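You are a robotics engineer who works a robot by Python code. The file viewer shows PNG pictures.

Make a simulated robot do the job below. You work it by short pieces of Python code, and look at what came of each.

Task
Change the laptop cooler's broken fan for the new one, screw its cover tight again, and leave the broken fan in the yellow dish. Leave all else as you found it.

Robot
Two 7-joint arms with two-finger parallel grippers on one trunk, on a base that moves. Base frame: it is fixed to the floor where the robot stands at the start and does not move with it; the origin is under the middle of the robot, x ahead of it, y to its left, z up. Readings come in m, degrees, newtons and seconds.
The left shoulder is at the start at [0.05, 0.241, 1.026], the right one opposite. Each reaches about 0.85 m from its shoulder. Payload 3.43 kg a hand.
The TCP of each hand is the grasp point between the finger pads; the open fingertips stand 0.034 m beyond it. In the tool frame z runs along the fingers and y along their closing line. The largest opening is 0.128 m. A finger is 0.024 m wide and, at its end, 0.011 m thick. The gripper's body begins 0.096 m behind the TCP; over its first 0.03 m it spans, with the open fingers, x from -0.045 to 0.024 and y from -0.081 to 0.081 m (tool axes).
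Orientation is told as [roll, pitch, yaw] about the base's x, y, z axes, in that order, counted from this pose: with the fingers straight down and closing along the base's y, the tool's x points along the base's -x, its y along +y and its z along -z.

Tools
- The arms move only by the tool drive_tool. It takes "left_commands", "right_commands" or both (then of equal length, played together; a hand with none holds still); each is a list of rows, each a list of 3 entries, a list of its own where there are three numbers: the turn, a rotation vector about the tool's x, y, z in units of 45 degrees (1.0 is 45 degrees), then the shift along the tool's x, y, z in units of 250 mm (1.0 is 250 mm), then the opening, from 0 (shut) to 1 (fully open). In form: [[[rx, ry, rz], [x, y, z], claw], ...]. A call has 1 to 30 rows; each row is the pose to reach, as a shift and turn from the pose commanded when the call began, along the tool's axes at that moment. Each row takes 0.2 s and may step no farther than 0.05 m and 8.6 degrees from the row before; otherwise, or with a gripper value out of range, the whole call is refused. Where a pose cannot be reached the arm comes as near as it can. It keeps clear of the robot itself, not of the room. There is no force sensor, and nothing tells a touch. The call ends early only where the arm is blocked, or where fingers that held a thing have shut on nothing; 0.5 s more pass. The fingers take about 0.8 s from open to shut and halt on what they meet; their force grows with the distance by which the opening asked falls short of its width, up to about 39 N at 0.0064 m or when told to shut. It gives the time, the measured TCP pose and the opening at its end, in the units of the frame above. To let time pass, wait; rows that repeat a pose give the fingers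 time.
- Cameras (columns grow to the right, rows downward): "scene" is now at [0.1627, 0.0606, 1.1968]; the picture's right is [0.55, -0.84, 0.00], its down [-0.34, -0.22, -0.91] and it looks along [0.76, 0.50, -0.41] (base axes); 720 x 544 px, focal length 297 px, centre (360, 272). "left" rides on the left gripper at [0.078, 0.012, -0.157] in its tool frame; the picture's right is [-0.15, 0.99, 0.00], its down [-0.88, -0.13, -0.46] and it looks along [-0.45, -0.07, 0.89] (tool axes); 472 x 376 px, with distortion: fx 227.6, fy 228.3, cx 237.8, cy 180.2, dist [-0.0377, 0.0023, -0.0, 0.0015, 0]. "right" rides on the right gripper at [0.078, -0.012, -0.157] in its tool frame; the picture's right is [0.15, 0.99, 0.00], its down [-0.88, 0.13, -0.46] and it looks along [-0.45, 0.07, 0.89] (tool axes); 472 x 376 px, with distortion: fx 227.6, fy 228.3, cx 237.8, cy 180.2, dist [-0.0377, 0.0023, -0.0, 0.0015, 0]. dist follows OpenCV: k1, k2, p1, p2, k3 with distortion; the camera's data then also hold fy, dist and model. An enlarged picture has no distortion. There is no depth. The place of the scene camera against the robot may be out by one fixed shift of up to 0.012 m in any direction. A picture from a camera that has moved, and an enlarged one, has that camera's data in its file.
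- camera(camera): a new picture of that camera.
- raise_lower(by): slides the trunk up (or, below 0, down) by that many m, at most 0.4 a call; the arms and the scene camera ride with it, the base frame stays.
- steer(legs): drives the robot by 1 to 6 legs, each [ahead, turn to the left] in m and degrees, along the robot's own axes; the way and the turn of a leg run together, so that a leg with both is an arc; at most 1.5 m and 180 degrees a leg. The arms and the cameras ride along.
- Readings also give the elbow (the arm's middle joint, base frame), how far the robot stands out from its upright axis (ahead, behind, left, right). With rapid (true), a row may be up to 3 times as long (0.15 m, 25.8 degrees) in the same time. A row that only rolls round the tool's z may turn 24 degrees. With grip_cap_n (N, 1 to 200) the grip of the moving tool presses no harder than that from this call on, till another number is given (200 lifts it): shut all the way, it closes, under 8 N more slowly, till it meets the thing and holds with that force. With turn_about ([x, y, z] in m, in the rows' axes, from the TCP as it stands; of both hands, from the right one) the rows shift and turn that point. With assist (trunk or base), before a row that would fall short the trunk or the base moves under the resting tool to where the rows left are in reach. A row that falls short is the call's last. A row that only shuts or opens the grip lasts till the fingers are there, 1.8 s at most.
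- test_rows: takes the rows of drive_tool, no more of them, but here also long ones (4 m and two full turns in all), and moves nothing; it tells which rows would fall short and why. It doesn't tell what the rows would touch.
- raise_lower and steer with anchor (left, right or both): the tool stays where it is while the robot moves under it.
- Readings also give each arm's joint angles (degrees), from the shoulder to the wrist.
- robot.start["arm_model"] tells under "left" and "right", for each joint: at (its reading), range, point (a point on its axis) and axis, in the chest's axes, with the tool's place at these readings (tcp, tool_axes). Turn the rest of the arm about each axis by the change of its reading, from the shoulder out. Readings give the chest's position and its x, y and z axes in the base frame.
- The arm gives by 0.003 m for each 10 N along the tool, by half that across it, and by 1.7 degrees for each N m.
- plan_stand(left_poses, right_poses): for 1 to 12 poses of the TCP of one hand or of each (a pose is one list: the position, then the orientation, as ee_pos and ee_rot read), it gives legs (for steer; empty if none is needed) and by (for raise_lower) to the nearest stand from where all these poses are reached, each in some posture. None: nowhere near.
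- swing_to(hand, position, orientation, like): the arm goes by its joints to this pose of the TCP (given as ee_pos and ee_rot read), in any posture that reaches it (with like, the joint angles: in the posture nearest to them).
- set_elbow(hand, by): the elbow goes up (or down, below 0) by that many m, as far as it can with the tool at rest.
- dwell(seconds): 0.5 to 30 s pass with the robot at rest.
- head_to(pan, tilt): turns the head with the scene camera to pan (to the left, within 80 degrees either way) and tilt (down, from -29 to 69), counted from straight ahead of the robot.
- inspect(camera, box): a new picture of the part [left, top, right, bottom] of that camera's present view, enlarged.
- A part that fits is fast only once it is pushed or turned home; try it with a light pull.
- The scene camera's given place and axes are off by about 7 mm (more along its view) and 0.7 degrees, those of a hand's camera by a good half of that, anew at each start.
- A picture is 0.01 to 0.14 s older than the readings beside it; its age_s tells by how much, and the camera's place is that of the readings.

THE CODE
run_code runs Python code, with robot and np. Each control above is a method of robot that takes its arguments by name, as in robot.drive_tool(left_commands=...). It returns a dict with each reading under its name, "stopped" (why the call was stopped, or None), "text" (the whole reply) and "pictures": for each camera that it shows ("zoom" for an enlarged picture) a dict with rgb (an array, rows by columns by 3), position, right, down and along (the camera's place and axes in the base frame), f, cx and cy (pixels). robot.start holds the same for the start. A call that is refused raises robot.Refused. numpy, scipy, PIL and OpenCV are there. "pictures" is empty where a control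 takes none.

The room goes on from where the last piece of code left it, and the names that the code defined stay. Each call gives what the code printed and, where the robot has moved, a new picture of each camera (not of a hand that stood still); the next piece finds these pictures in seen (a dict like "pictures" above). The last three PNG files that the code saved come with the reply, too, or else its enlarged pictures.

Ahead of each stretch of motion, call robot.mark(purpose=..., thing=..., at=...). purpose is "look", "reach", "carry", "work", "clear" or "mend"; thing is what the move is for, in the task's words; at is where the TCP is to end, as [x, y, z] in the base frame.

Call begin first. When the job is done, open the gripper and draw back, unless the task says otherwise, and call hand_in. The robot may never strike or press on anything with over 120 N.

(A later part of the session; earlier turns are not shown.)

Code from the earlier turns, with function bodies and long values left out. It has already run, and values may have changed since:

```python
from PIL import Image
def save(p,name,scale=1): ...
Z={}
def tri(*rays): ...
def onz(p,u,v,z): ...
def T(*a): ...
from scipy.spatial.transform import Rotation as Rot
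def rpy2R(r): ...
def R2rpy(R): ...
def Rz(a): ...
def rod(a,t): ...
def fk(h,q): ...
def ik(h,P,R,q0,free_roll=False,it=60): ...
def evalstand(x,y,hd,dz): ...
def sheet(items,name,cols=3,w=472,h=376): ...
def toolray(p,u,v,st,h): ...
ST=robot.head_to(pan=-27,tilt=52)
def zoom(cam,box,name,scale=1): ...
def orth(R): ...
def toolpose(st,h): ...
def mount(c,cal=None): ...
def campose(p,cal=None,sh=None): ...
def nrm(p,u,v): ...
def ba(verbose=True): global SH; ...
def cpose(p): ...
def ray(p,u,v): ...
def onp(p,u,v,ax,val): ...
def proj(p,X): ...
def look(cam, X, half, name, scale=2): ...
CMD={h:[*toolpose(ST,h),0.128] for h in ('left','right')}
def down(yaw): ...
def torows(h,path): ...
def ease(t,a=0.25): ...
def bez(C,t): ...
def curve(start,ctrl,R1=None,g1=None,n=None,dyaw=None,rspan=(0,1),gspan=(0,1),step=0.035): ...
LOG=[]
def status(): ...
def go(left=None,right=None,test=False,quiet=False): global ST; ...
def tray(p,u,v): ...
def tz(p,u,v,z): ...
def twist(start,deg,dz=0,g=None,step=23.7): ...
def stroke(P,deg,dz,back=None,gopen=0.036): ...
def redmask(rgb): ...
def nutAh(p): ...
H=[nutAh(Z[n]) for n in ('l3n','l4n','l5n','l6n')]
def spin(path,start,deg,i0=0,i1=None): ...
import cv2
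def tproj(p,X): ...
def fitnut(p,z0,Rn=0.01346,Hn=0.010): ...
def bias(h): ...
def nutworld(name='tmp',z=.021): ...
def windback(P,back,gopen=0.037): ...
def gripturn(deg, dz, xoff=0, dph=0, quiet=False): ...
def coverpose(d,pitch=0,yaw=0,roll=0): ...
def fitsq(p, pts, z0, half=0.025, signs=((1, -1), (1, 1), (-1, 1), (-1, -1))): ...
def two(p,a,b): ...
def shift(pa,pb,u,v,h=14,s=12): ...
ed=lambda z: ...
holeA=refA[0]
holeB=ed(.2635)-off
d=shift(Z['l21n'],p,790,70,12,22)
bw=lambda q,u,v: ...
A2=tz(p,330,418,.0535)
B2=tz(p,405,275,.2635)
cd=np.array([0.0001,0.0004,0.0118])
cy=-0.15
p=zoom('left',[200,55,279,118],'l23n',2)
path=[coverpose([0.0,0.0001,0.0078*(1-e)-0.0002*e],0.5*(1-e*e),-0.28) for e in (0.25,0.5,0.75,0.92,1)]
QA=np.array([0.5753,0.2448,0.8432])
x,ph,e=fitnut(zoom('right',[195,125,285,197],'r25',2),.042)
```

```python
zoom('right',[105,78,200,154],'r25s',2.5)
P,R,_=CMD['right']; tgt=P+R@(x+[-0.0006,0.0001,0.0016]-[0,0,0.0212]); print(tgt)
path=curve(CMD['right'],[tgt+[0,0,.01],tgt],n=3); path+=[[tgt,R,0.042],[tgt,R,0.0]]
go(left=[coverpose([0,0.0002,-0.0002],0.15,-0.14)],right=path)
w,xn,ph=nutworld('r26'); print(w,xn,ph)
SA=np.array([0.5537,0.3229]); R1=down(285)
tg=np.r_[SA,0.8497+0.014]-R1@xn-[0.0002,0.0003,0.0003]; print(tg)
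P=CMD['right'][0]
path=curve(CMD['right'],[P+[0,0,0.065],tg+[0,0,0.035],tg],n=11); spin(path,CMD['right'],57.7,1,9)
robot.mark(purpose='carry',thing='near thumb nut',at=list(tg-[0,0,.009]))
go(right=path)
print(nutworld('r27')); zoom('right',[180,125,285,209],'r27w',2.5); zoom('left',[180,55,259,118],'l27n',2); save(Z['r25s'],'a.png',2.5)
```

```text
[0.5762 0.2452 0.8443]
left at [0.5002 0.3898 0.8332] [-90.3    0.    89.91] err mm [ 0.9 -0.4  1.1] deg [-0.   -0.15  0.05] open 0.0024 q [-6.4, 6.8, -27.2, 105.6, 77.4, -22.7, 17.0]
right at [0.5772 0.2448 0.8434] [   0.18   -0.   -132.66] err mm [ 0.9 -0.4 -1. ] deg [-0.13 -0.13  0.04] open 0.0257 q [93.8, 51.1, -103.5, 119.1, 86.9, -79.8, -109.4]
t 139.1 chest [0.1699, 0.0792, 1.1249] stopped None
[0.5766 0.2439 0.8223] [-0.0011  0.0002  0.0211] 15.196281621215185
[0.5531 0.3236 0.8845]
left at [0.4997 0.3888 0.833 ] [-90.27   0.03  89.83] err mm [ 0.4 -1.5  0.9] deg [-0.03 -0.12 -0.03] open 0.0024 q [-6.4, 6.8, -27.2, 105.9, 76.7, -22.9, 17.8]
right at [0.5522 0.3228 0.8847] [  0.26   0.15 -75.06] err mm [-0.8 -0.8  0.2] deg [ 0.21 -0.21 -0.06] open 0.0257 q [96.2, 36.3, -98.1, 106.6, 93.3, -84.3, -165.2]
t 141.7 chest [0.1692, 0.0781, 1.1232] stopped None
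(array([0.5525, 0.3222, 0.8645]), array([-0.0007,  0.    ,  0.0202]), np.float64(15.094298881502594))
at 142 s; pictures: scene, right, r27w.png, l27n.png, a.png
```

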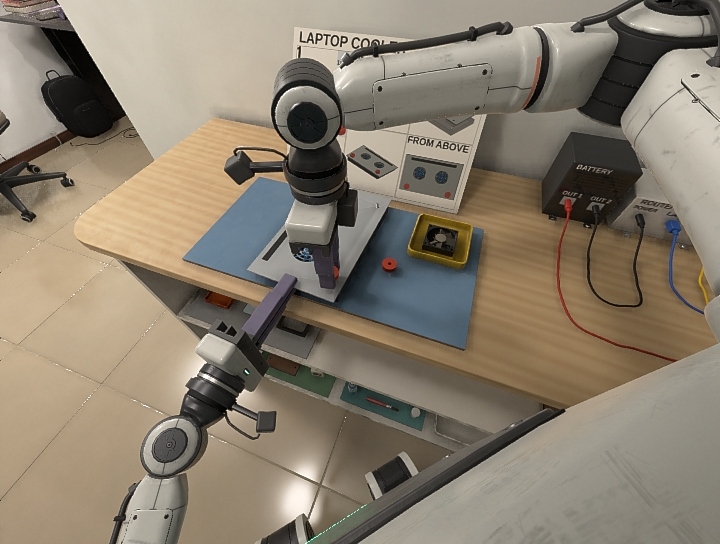

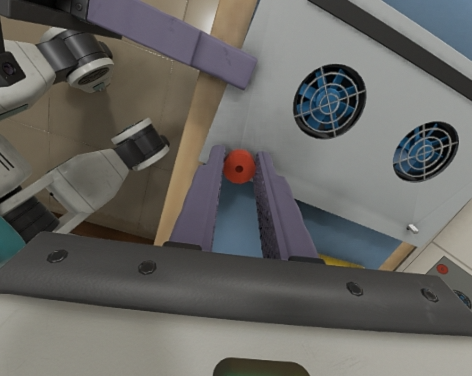

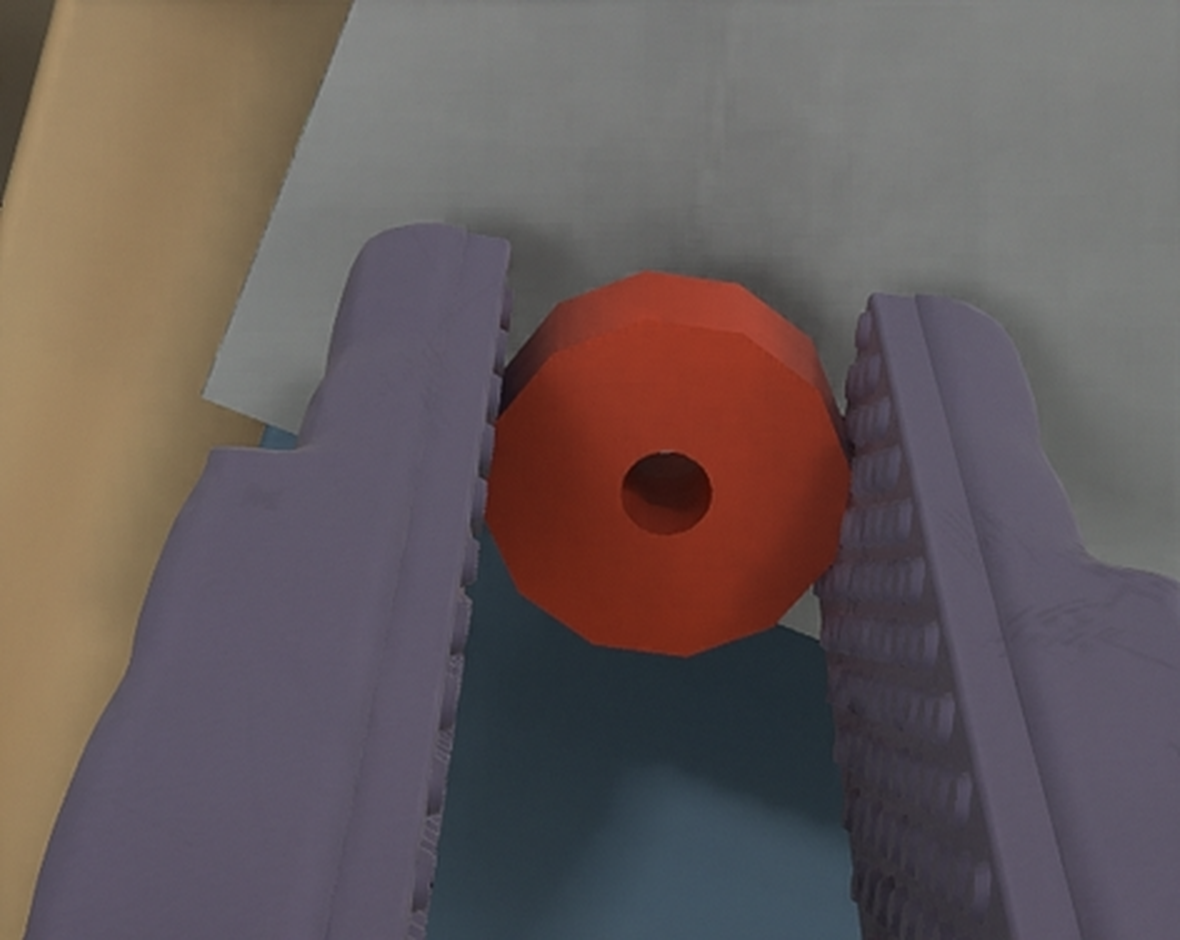

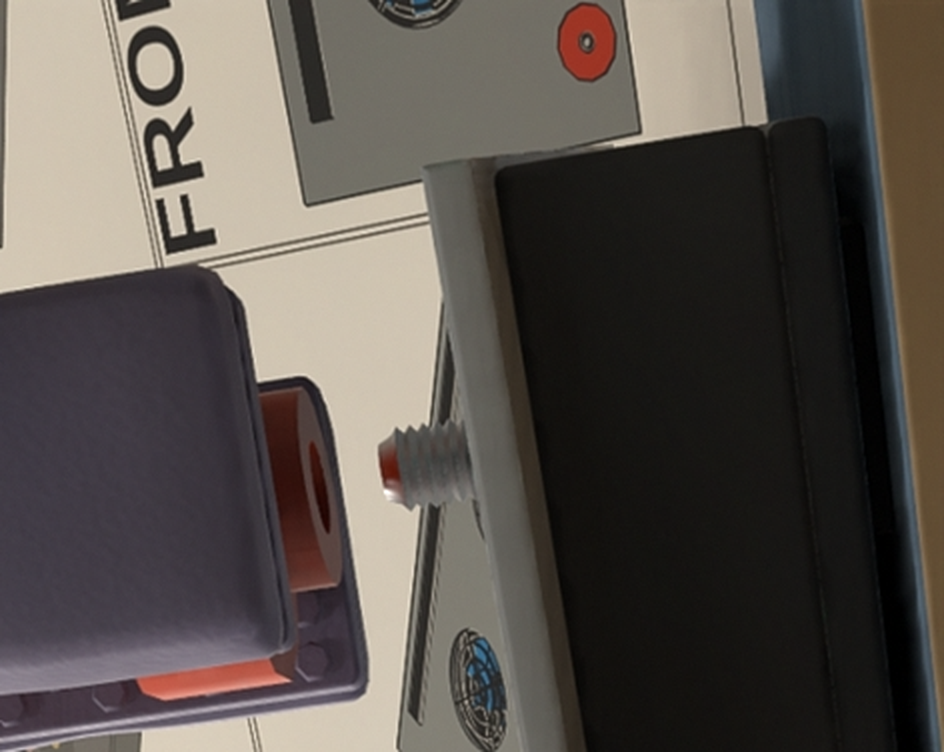

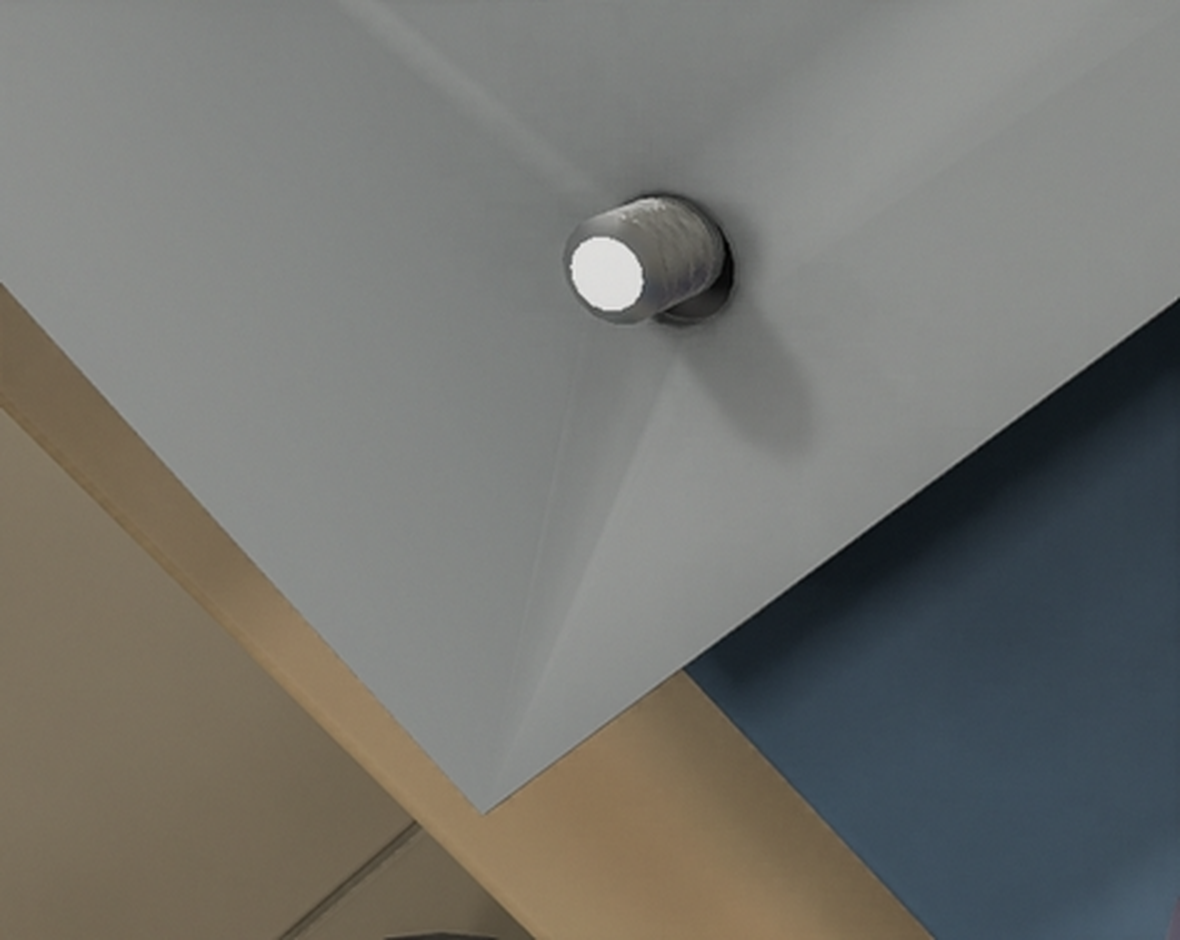

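```python
p=Z['l27n']; b=tz(p,319,487,.0535); s=tz(p,383,471,.0535); print('left cam: bore',b,'stud',s,'need dy',(b[0]-s[0])*1000,'gap',(s[1]-b[1])*1000)
d=onz(Z['r25s'],607,274,.8449)-onz(Z['r25s'],484,813,.8339); print('stud from corner',d,onz(Z['r25s'],672,258,.8339)-onz(Z['r25s'],484,813,.8339))
P,R=toolpose(ST,'right'); zn=0.0207; n_=tz(Z['r27w'],667,493,zn); c_=tz(Z['r27w'],202,398,zn+.016+.011+(s[1]-b[1]))
print('nut from corner',down(285)@(n_-c_))
# the same measure when the nut was on the stud
print('was',down(285)@(tz(Z['r6'],468.5,269,.0213)-tz(Z['r6'],4,221,.0213+.016+.00275)))
```

```text
left cam: bore [ 0.0666 -0.0163  0.0535] stud [ 0.067  -0.0113  0.0535] need dy -0.4100355623253005 gap 4.963565187691468
stud from corner [0.0351 0.0196 0.011 ] [0.0349 0.019  0.    ]
nut from corner [0.0337 0.021  0.032 ]
was [0.0346 0.0193 0.0187]
at 142 s; pictures: none, as the robot has not moved
```

```python
P=CMD['right'][0]+[0.0009,-0.0005,0]; R=CMD['right'][1]
go(right=[[P-[0,0,d],R,0.0] for d in (0.001,0.003,0.005,0.0065,0.008)])
zoom('right',[180,125,285,209],'r28w',2); print(nutAh(zoom('left',[180,55,259,118],'l28n',2))-H[0])
```

```text
left at [0.4997 0.3888 0.833 ] [-90.27   0.03  89.84] err mm [ 0.4 -1.5  0.9] deg [-0.03 -0.12 -0.02] open 0.0024 q [-6.4, 6.8, -27.2, 105.9, 76.7, -22.9, 17.8]
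right at [0.5534 0.323  0.8757] [ -0.09   0.06 -75.09] err mm [-0.5 -0.1 -0.8] deg [ 0.03  0.1  -0.09] open 0.0257 q [95.2, 36.4, -98.5, 106.2, 92.6, -83.6, -165.6]
t 142.9 chest [0.1693, 0.0782, 1.1232] stopped None
-0.7829284129871716
at 143 s; pictures: scene, right, r28w.png, l28n.png
```

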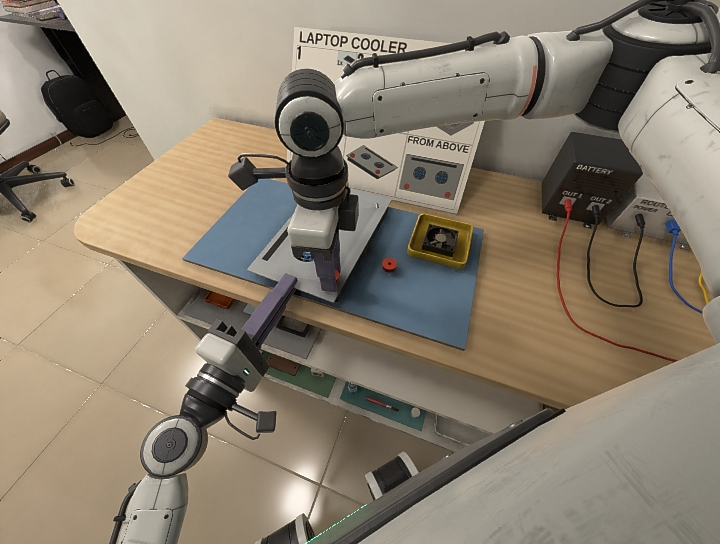

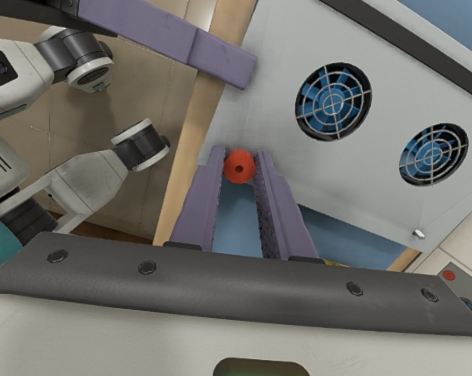

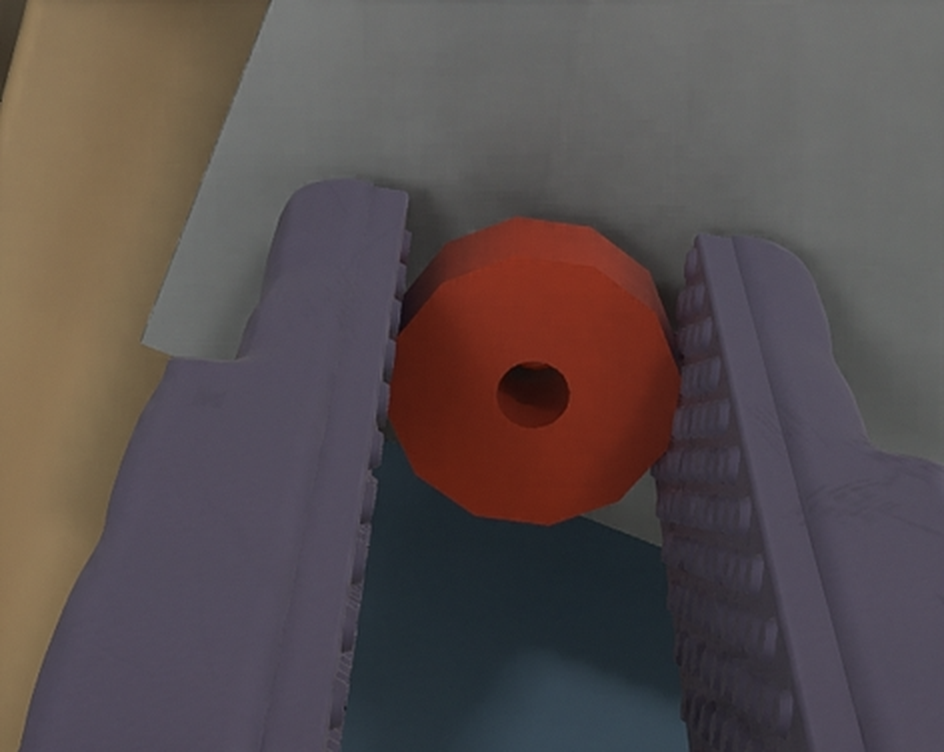

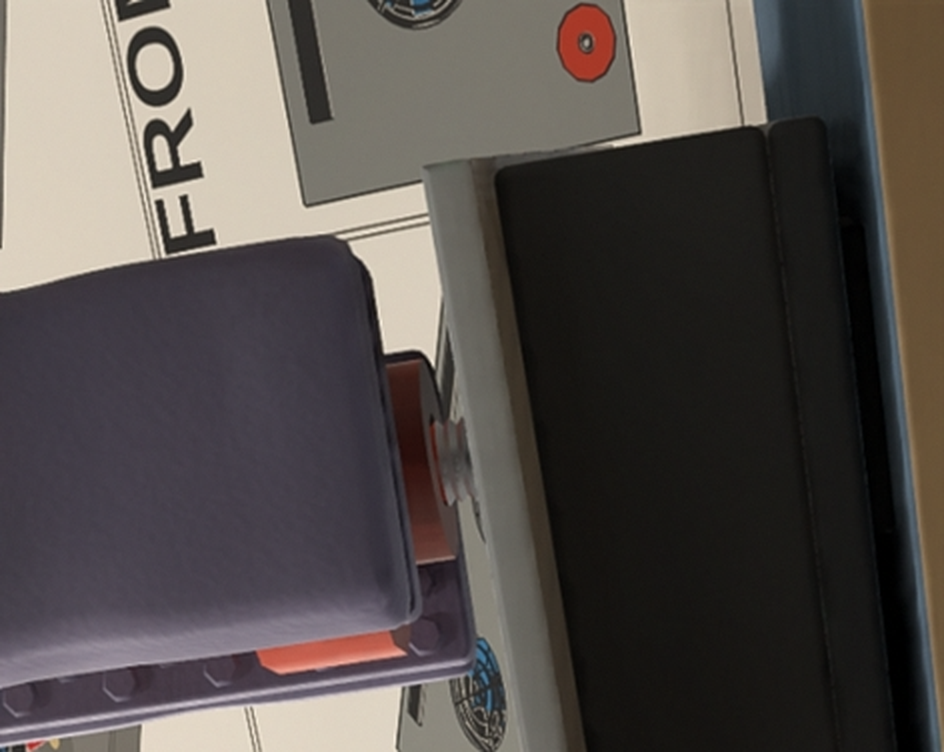

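```python
def nutAh(p):
    big=cv2.resize(p['rgb'],None,fx=2,fy=2,interpolation=cv2.INTER_CUBIC); m=redmask(big); m[:590]=0; m[720:]=0
    m=cv2.morphologyEx(m.astype(np.uint8),cv2.MORPH_OPEN,np.ones((3,3),np.uint8))
    n,lab,st,_=cv2.connectedComponentsWithStats(m); v,u=np.where(lab==1+st[1:,4].argmax())
    t,Rm=mount('left'); d=np.c_[((u+.5)/2-.5-p['cx'])/p['f'],((v+.5)/2-.5-p['cy'])/p['f'],np.ones(len(u))]@Rm.T; X=t+d*((.0535-t[2])/d[:,2])[:,None]
    x0=np.percentile(X[:,0],0.5); b=X[(X[:,0]>x0+.0006)&(X[:,0]<x0+.0012)]
    return -np.percentile(b[:,1],1)*1000
H0=nutAh(Z['l3n']); print([round(nutAh(Z[n])-H0,2) for n in ('l4n','l5n','l6n','l7n','l27n','l28n')])
def turnabout(start,deg,dz,xoff,step=23.7):
    P0,R,g=start; c=P0+R@[xoff,0,0]; tw=twist(start,deg,dz,step=step)
    for q in tw: q[0]=q[0]-P0+c-q[1]@[xoff,0,0]
    return tw
P,R,_=CMD['right']
robot.mark(purpose='work',thing='near thumb nut (screw on)',at=list(P-[0,0,.0034]))
go(right=[[P-[0,0,d],R,0.0] for d in (0.0013,0.0025)],quiet=True)
print('pressed',nutAh(zoom('left',[180,55,259,118],'l29n',2))-H0)
go(right=turnabout(CMD['right'],-330,-0.0009,-0.0008))
print('turned',nutAh(zoom('left',[180,55,259,118],'l30n',2))-H0); print(nutworld('r30'))
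```

```text
[np.float64(0.81), np.float64(1.76), np.float64(2.64), np.float64(6.61), np.float64(15.3), np.float64(5.8)]
pressed 3.865582997182358
left at [0.4997 0.3887 0.833 ] [-90.26  -0.    89.8 ] err mm [ 0.4 -1.6  0.9] deg [ 0.   -0.11 -0.06] open 0.0024 q [-6.4, 6.7, -27.1, 105.9, 76.6, -23.1, 17.8]
right at [0.5526 0.3229 0.8728] [ -0.06   0.12 -45.06] err mm [-1.1 -0.1 -0.2] deg [ 0.05  0.13 -0.06] open 0.0257 q [100.6, 35.4, -105.7, 106.4, 95.8, -78.4, 164.3]
t 146.7 chest [0.1691, 0.078, 1.123] stopped None
turned 2.8144252347500363
(array([0.553 , 0.3224, 0.8527]), array([-0.0007,  0.    ,  0.0201]), np.float64(14.896913388294307))
at 147 s; pictures: scene, right, l29n.png, l30n.png, r30.png
```

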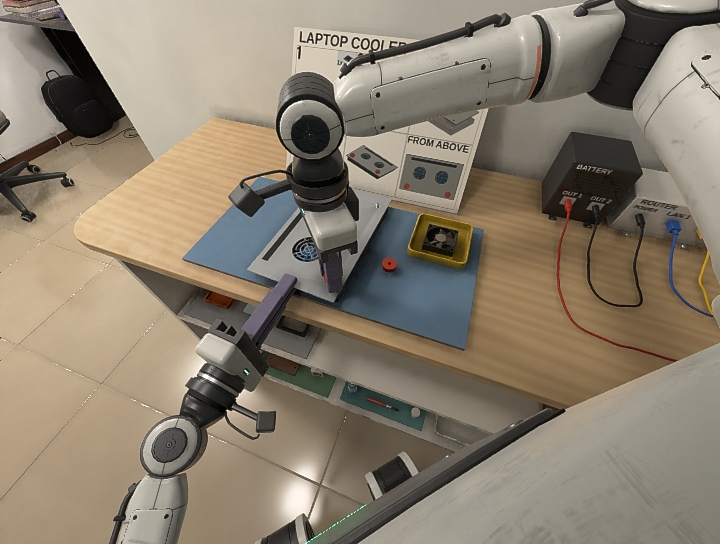

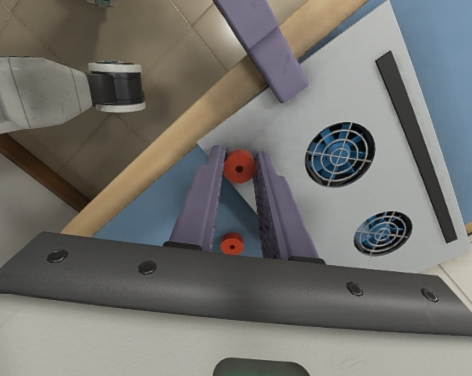

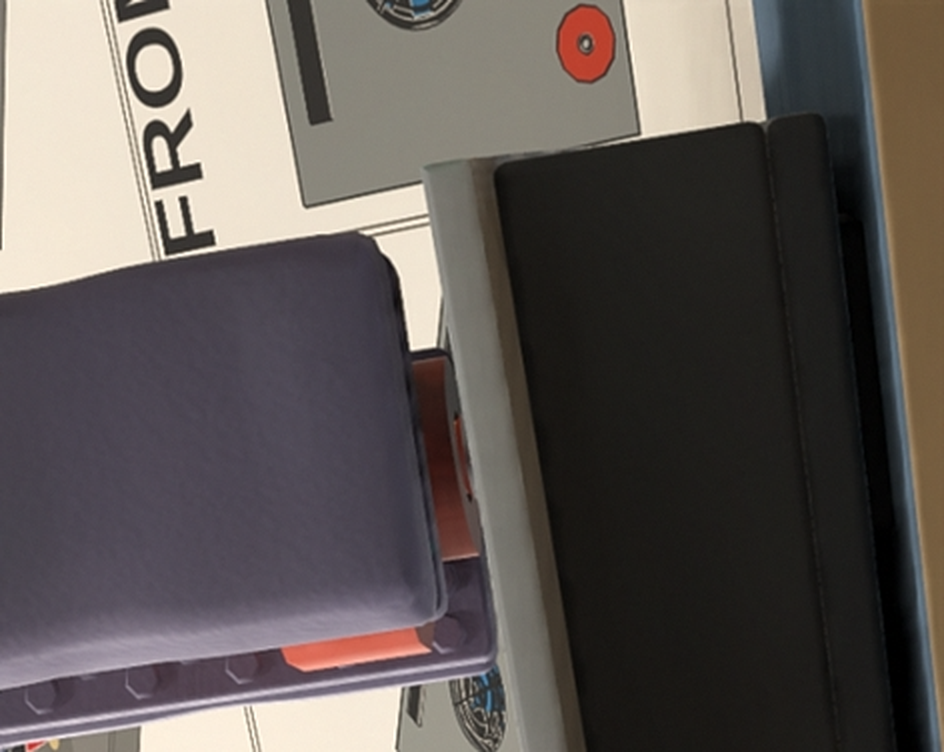

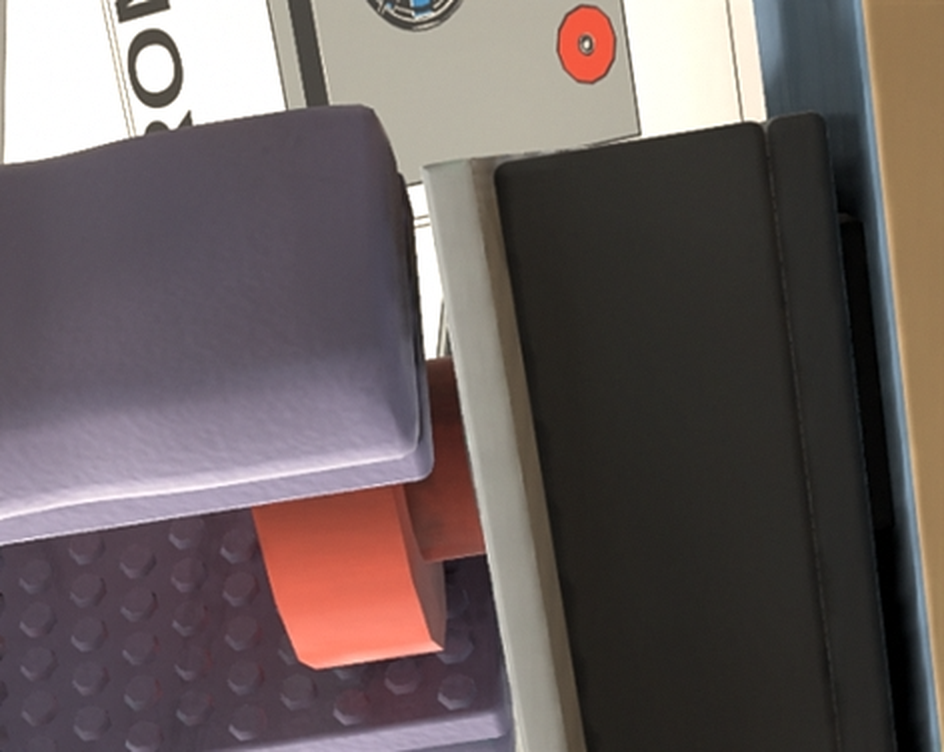

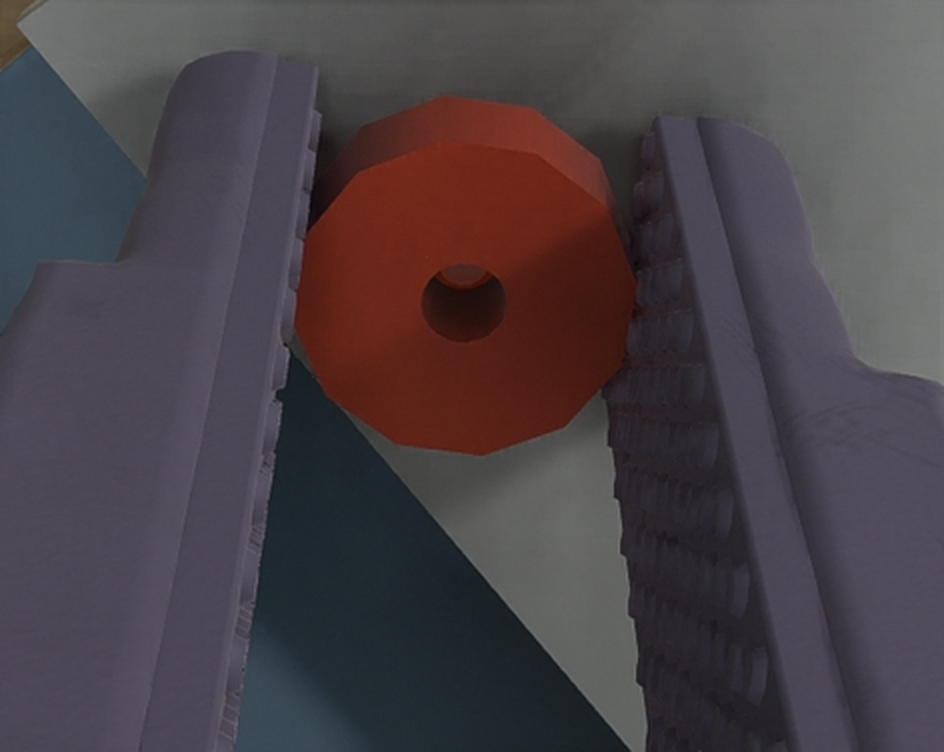

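```python
hA=2.81
for k in (2,3):
    tgt=np.array([0.5536,0.3226,0.8705+hA/1000])
    robot.mark(purpose='work',thing='near thumb nut (screw on)',at=list(tgt-[0,0,.001]))
    if windback(tgt,330): break
    w,x,ph=nutworld(); print('open',w,x,ph,ST['right_joint angles'][6],nutAh(zoom('left',[180,55,259,118],'tmp2',2))-H0)
    if np.hypot(x[0],x[1])>0.0022: print('off centre'); break
    if gripturn(-330,-0.001,x[0],quiet=True): break
    w,x,ph=nutworld('r31'); h=nutAh(zoom('left',[180,55,259,118],'l31n',2))-H0; print('turned',w,x,ph,ST['right_opening'],ST['right_joint angles'][6],h)
    if abs(hA-h-0.92)>0.3: break
    hA=h
status()
```

```text
open [0.555  0.3224 0.8529] [-0.0001  0.0008  0.0195] 15.394982284003962 -165.4 2.9927544519368823
turned [0.5541 0.3226 0.8522] [ 0.0002 -0.      0.0196] 16.255415392273378 0.0249 164.4 2.016520536642311
open [0.5531 0.3229 0.8519] [-0.0001  0.0009  0.0197] 16.376871502578567 -165.2 1.980920774702593
turned [0.5535 0.3232 0.8509] [-0.0001 -0.      0.0197] 15.851480467446311 0.0252 164.3 1.1044828677326919
left at [0.5003 0.3905 0.8334] [-90.32  -0.03  89.78] err mm [1.  0.2 1.3] deg [ 0.03 -0.17 -0.08] open 0.0024 q [-6.4, 6.7, -26.9, 106.0, 76.8, -23.3, 17.7]
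right at [0.5534 0.3232 0.8707] [  0.2    0.17 -44.81] err mm [-0.1  0.6 -0.9] deg [ 0.26 -0.02  0.19] open 0.0252 q [99.7, 35.7, -104.9, 106.7, 94.9, -78.8, 164.3]
t 164.0 chest [0.1706, 0.0799, 1.1228] stopped None
at 164 s; pictures: scene, tmp2.png, r31.png, l31n.png
```

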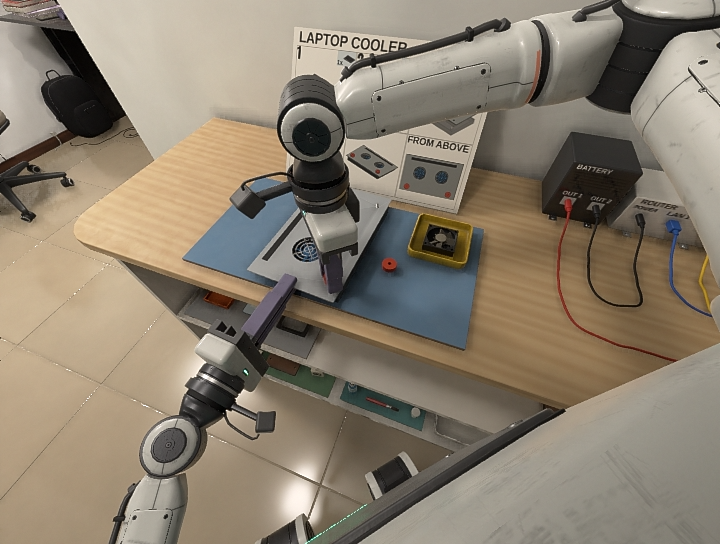

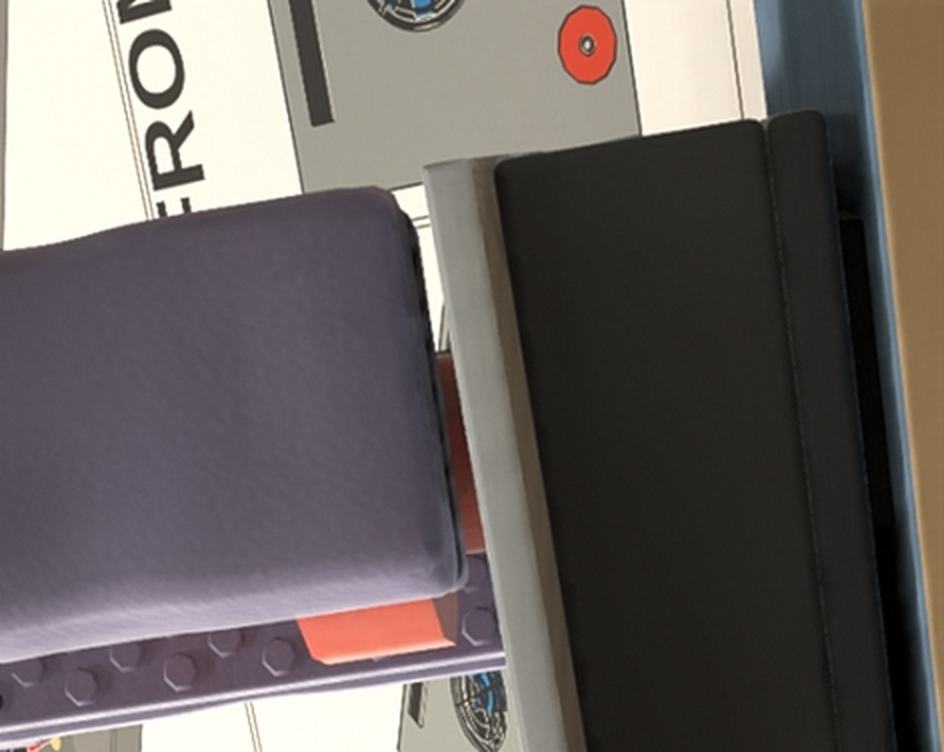

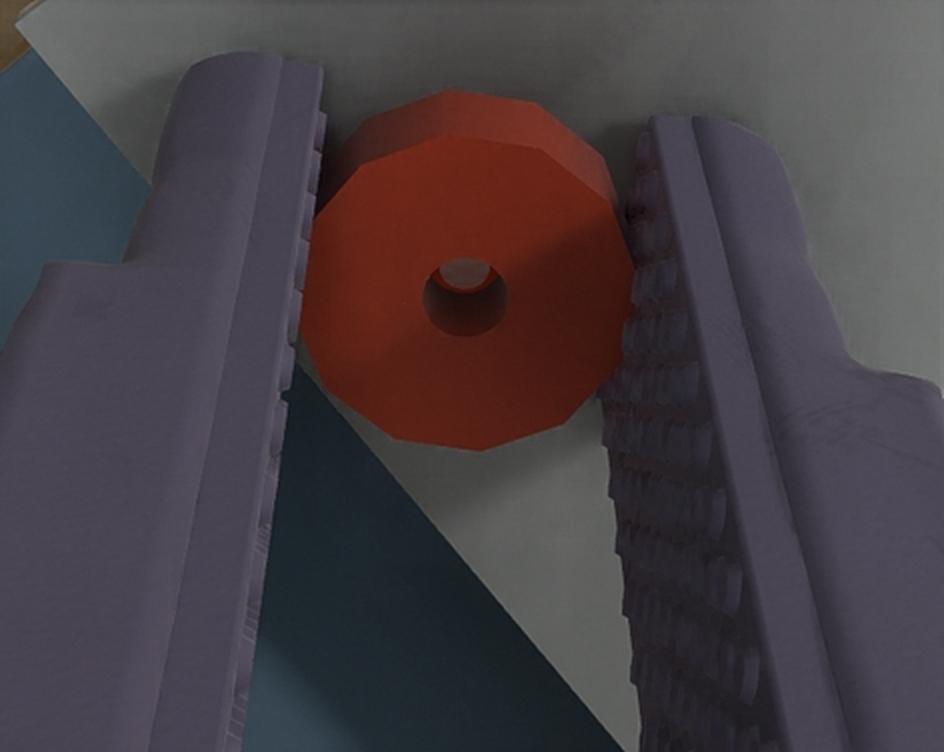

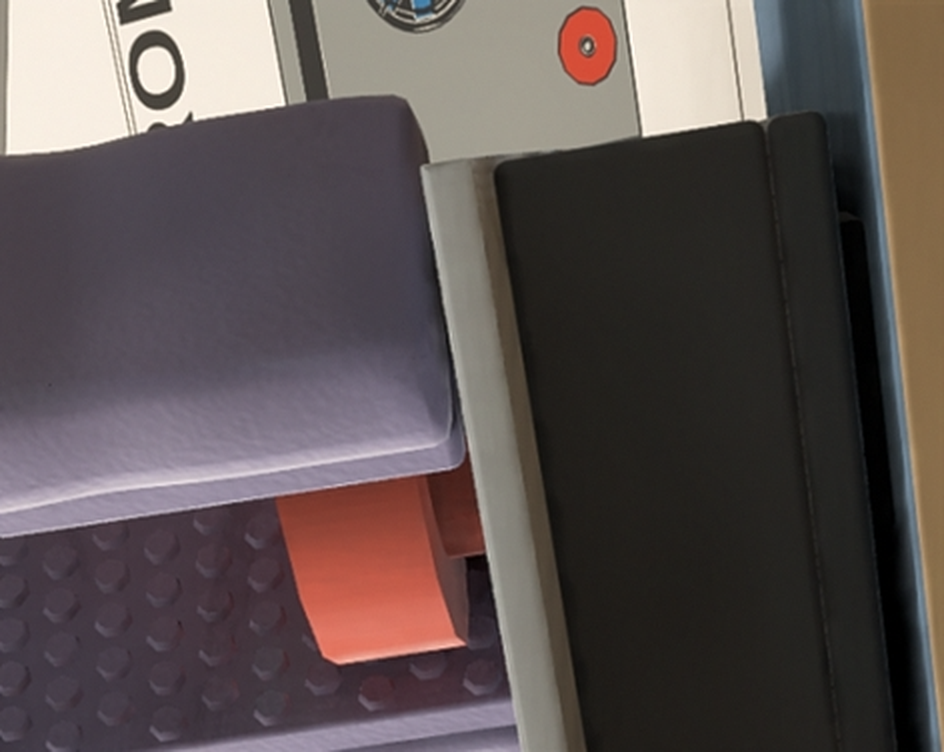

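```python
def lag():
    o=[]
    for h in ('right','left'):
        P,R=toolpose(ST,h); o.append(round(float(np.degrees(Rot.from_matrix(R@CMD[h][1].T).as_rotvec())[2]),2))
    return o
tgt=np.array([0.5540,0.3227,0.8715+hA/1000])
robot.mark(purpose='work',thing='near thumb nut (screw on)',at=list(tgt-[0,0,.001]))
windback(tgt,329.5)
w,x,ph=nutworld(); print('open',w,x,ph)
assert np.hypot(x[0],x[1])<0.0022
gripturn(-330,-0.001,x[0])
w,x,ph=nutworld('r32'); hA=nutAh(zoom('left',[180,55,259,118],'l32n',2))-H0; print('turned',w,x,ph,hA,lag())
```

```text
open [0.5547 0.3228 0.852 ] [-0.0002  0.0001  0.021 ] 15.521272759503152
left at [0.5005 0.3896 0.8328] [-90.3    0.01  89.83] err mm [ 1.2 -0.7  0.6] deg [-0.01 -0.15 -0.03] open 0.0024 q [-6.4, 6.6, -26.9, 106.1, 76.2, -23.3, 18.3]
right at [0.5541 0.3225 0.8706] [  0.12  -0.01 -45.55] err mm [ 0.2 -0.2 -1. ] deg [ 0.07 -0.09 -0.05] open 0.0259 q [100.3, 35.5, -105.4, 106.4, 95.4, -78.7, 164.8]
t 172.9 chest [0.1704, 0.0784, 1.1211] stopped None
turned [0.5543 0.3223 0.8497] [-0.0002 -0.      0.021 ] 15.425053829228837 0.22816581144073922 [-0.05, -0.03]
at 173 s; pictures: scene, tmp.png, r32.png, l32n.png
```

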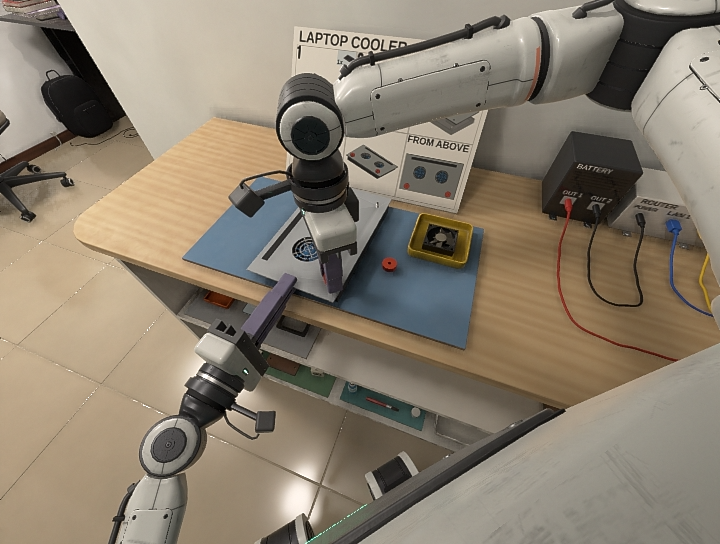

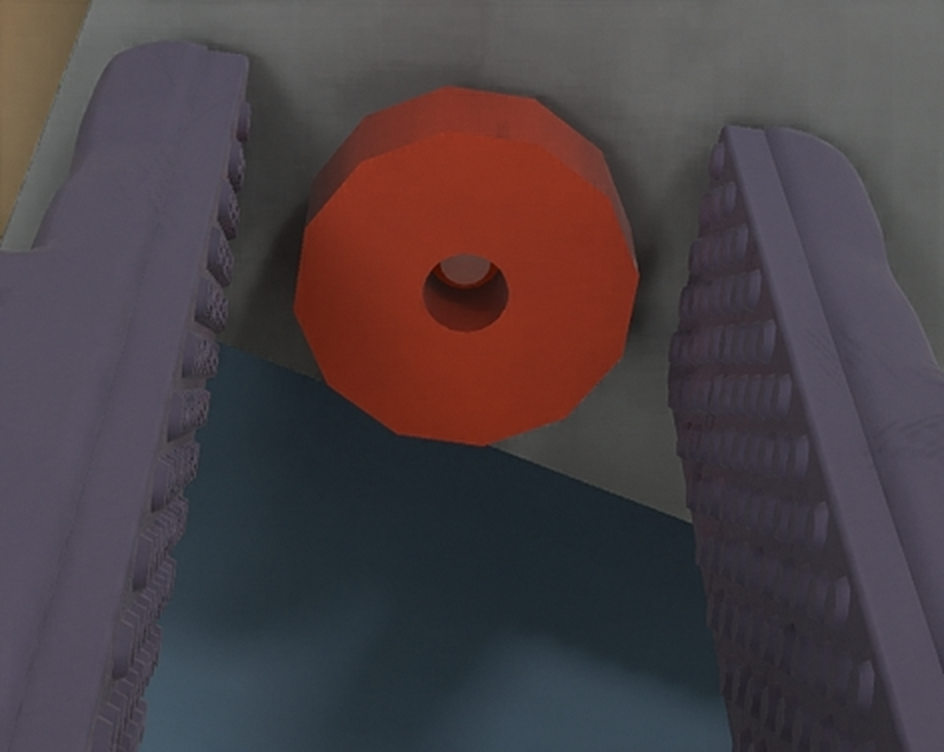

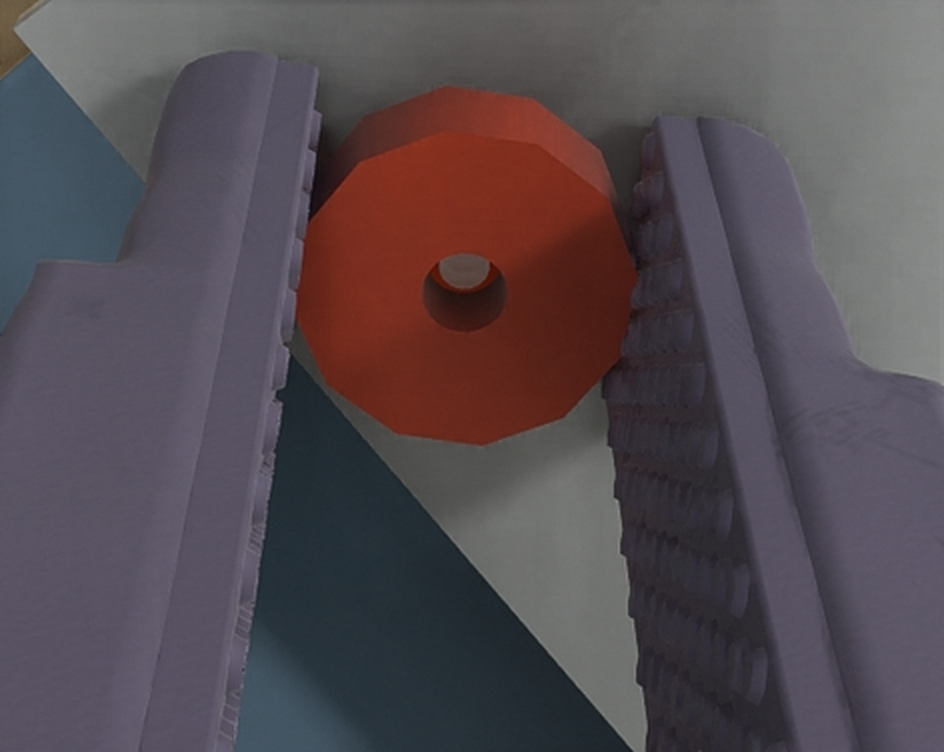

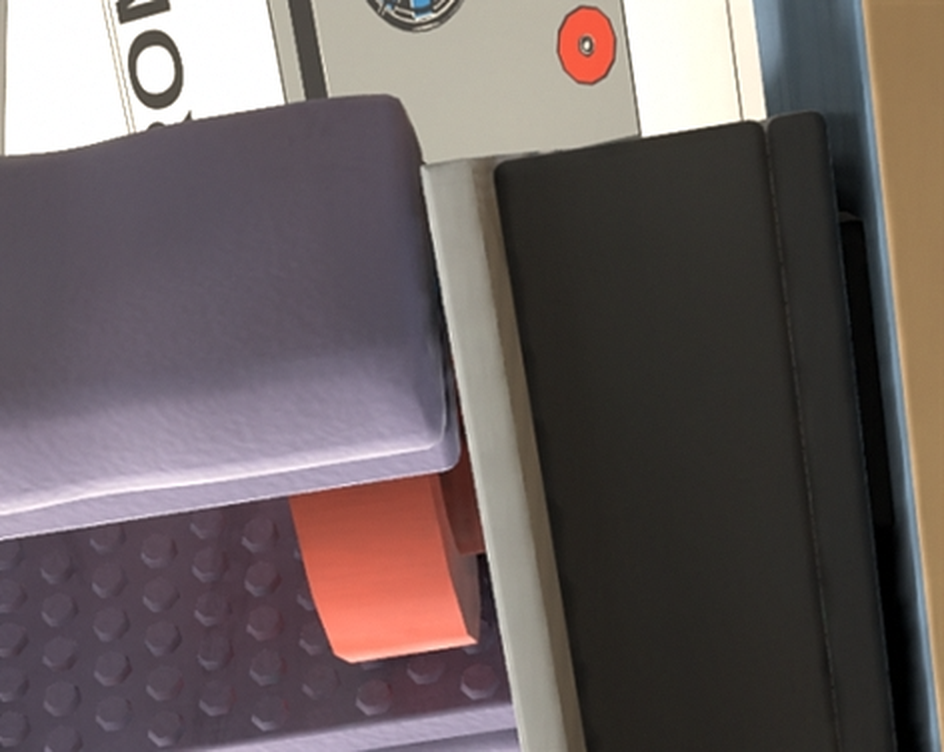

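```python
def go(left=None,right=None,test=False,quiet=False,**extra):
    global ST
    pa={h:list(p) for h,p in (('left',left),('right',right)) if p}
    n=max(len(p) for p in pa.values())
    for p in pa.values(): p+= [p[-1]]*(n-len(p))
    kw={h+'_commands':torows(h,p) for h,p in pa.items()}
    if test: print(n,robot.test_rows(**kw)['text']); return
    ST=robot.drive_tool(**kw,**extra)
    for h,p in pa.items(): CMD[h]=[np.array(p[-1][0],float),p[-1][1].copy(),p[-1][2]]
    LOG.append(({h:[np.copy(x) for x in CMD[h]] for h in CMD},{k:v for k,v in ST.items() if k!='pictures'}))
    if ST['stopped']: print('STOPPED',ST['text'])
    if not quiet: status()
    return ST['stopped']
tgt=np.array([0.5540,0.3227,0.8717])
robot.mark(purpose='work',thing='near thumb nut (tighten)',at=list(tgt))
windback(tgt,330)
w,x,ph0=nutworld(); print('open',w,x,ph0)
assert np.hypot(x[0],x[1])<0.0022
s=[CMD['right'][0],CMD['right'][1],0.0]; tot=60
go(right=[s]+turnabout(s,-60,-0.00017,x[0]),quiet=True,grip_cap_n=25)
while True:
    w,x,ph=nutworld('r33'); slip=(ph0-ph+15)%30-15; L=lag(); print(tot,'slip',round(slip,1),'lag',L,ST['right_opening'])
    if ST['stopped'] or slip>3 or L[0]>0.7 or L[1]<-0.5 or tot>=180: break
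    go(right=turnabout(CMD['right'],-20,-0.00005,x[0]),quiet=True); tot+=20
status(); zoom('left',[180,55,259,118],'l33n',2); zoom('scene',[235,175,405,305],'s33',2);
```

```text
open [0.5535 0.3225 0.8495] [-0.0005  0.0004  0.0215] 15.674205659657884
60 slip -0.3 lag [0.06, -0.1] 0.0252
80 slip -0.4 lag [-0.09, -0.04] 0.0252
100 slip -0.4 lag [-0.05, -0.06] 0.0252
120 slip -0.6 lag [0.01, -0.04] 0.0252
140 slip -0.4 lag [0.34, -0.03] 0.0252
160 slip -0.5 lag [0.1, -0.06] 0.0252
180 slip -0.2 lag [0.33, -0.03] 0.0252
left at [0.5002 0.3903 0.8329] [-90.27  -0.08  89.83] err mm [0.9 0.  0.8] deg [ 0.08 -0.12 -0.03] open 0.0024 q [-6.4, 6.9, -27.1, 105.1, 78.8, -22.8, 15.6]
right at [0.5542 0.3225 0.871 ] [  0.07   0.36 104.83] err mm [-0.3 -0.3 -0.2] deg [-0.37 -0.03  0.33] open 0.0252 q [96.2, 35.9, -101.3, 106.0, 92.9, -81.6, 14.5]
t 183.5 chest [0.1707, 0.0792, 1.1274] stopped None
at 183 s; pictures: scene, right, r33.png, l33n.png, s33.png
```

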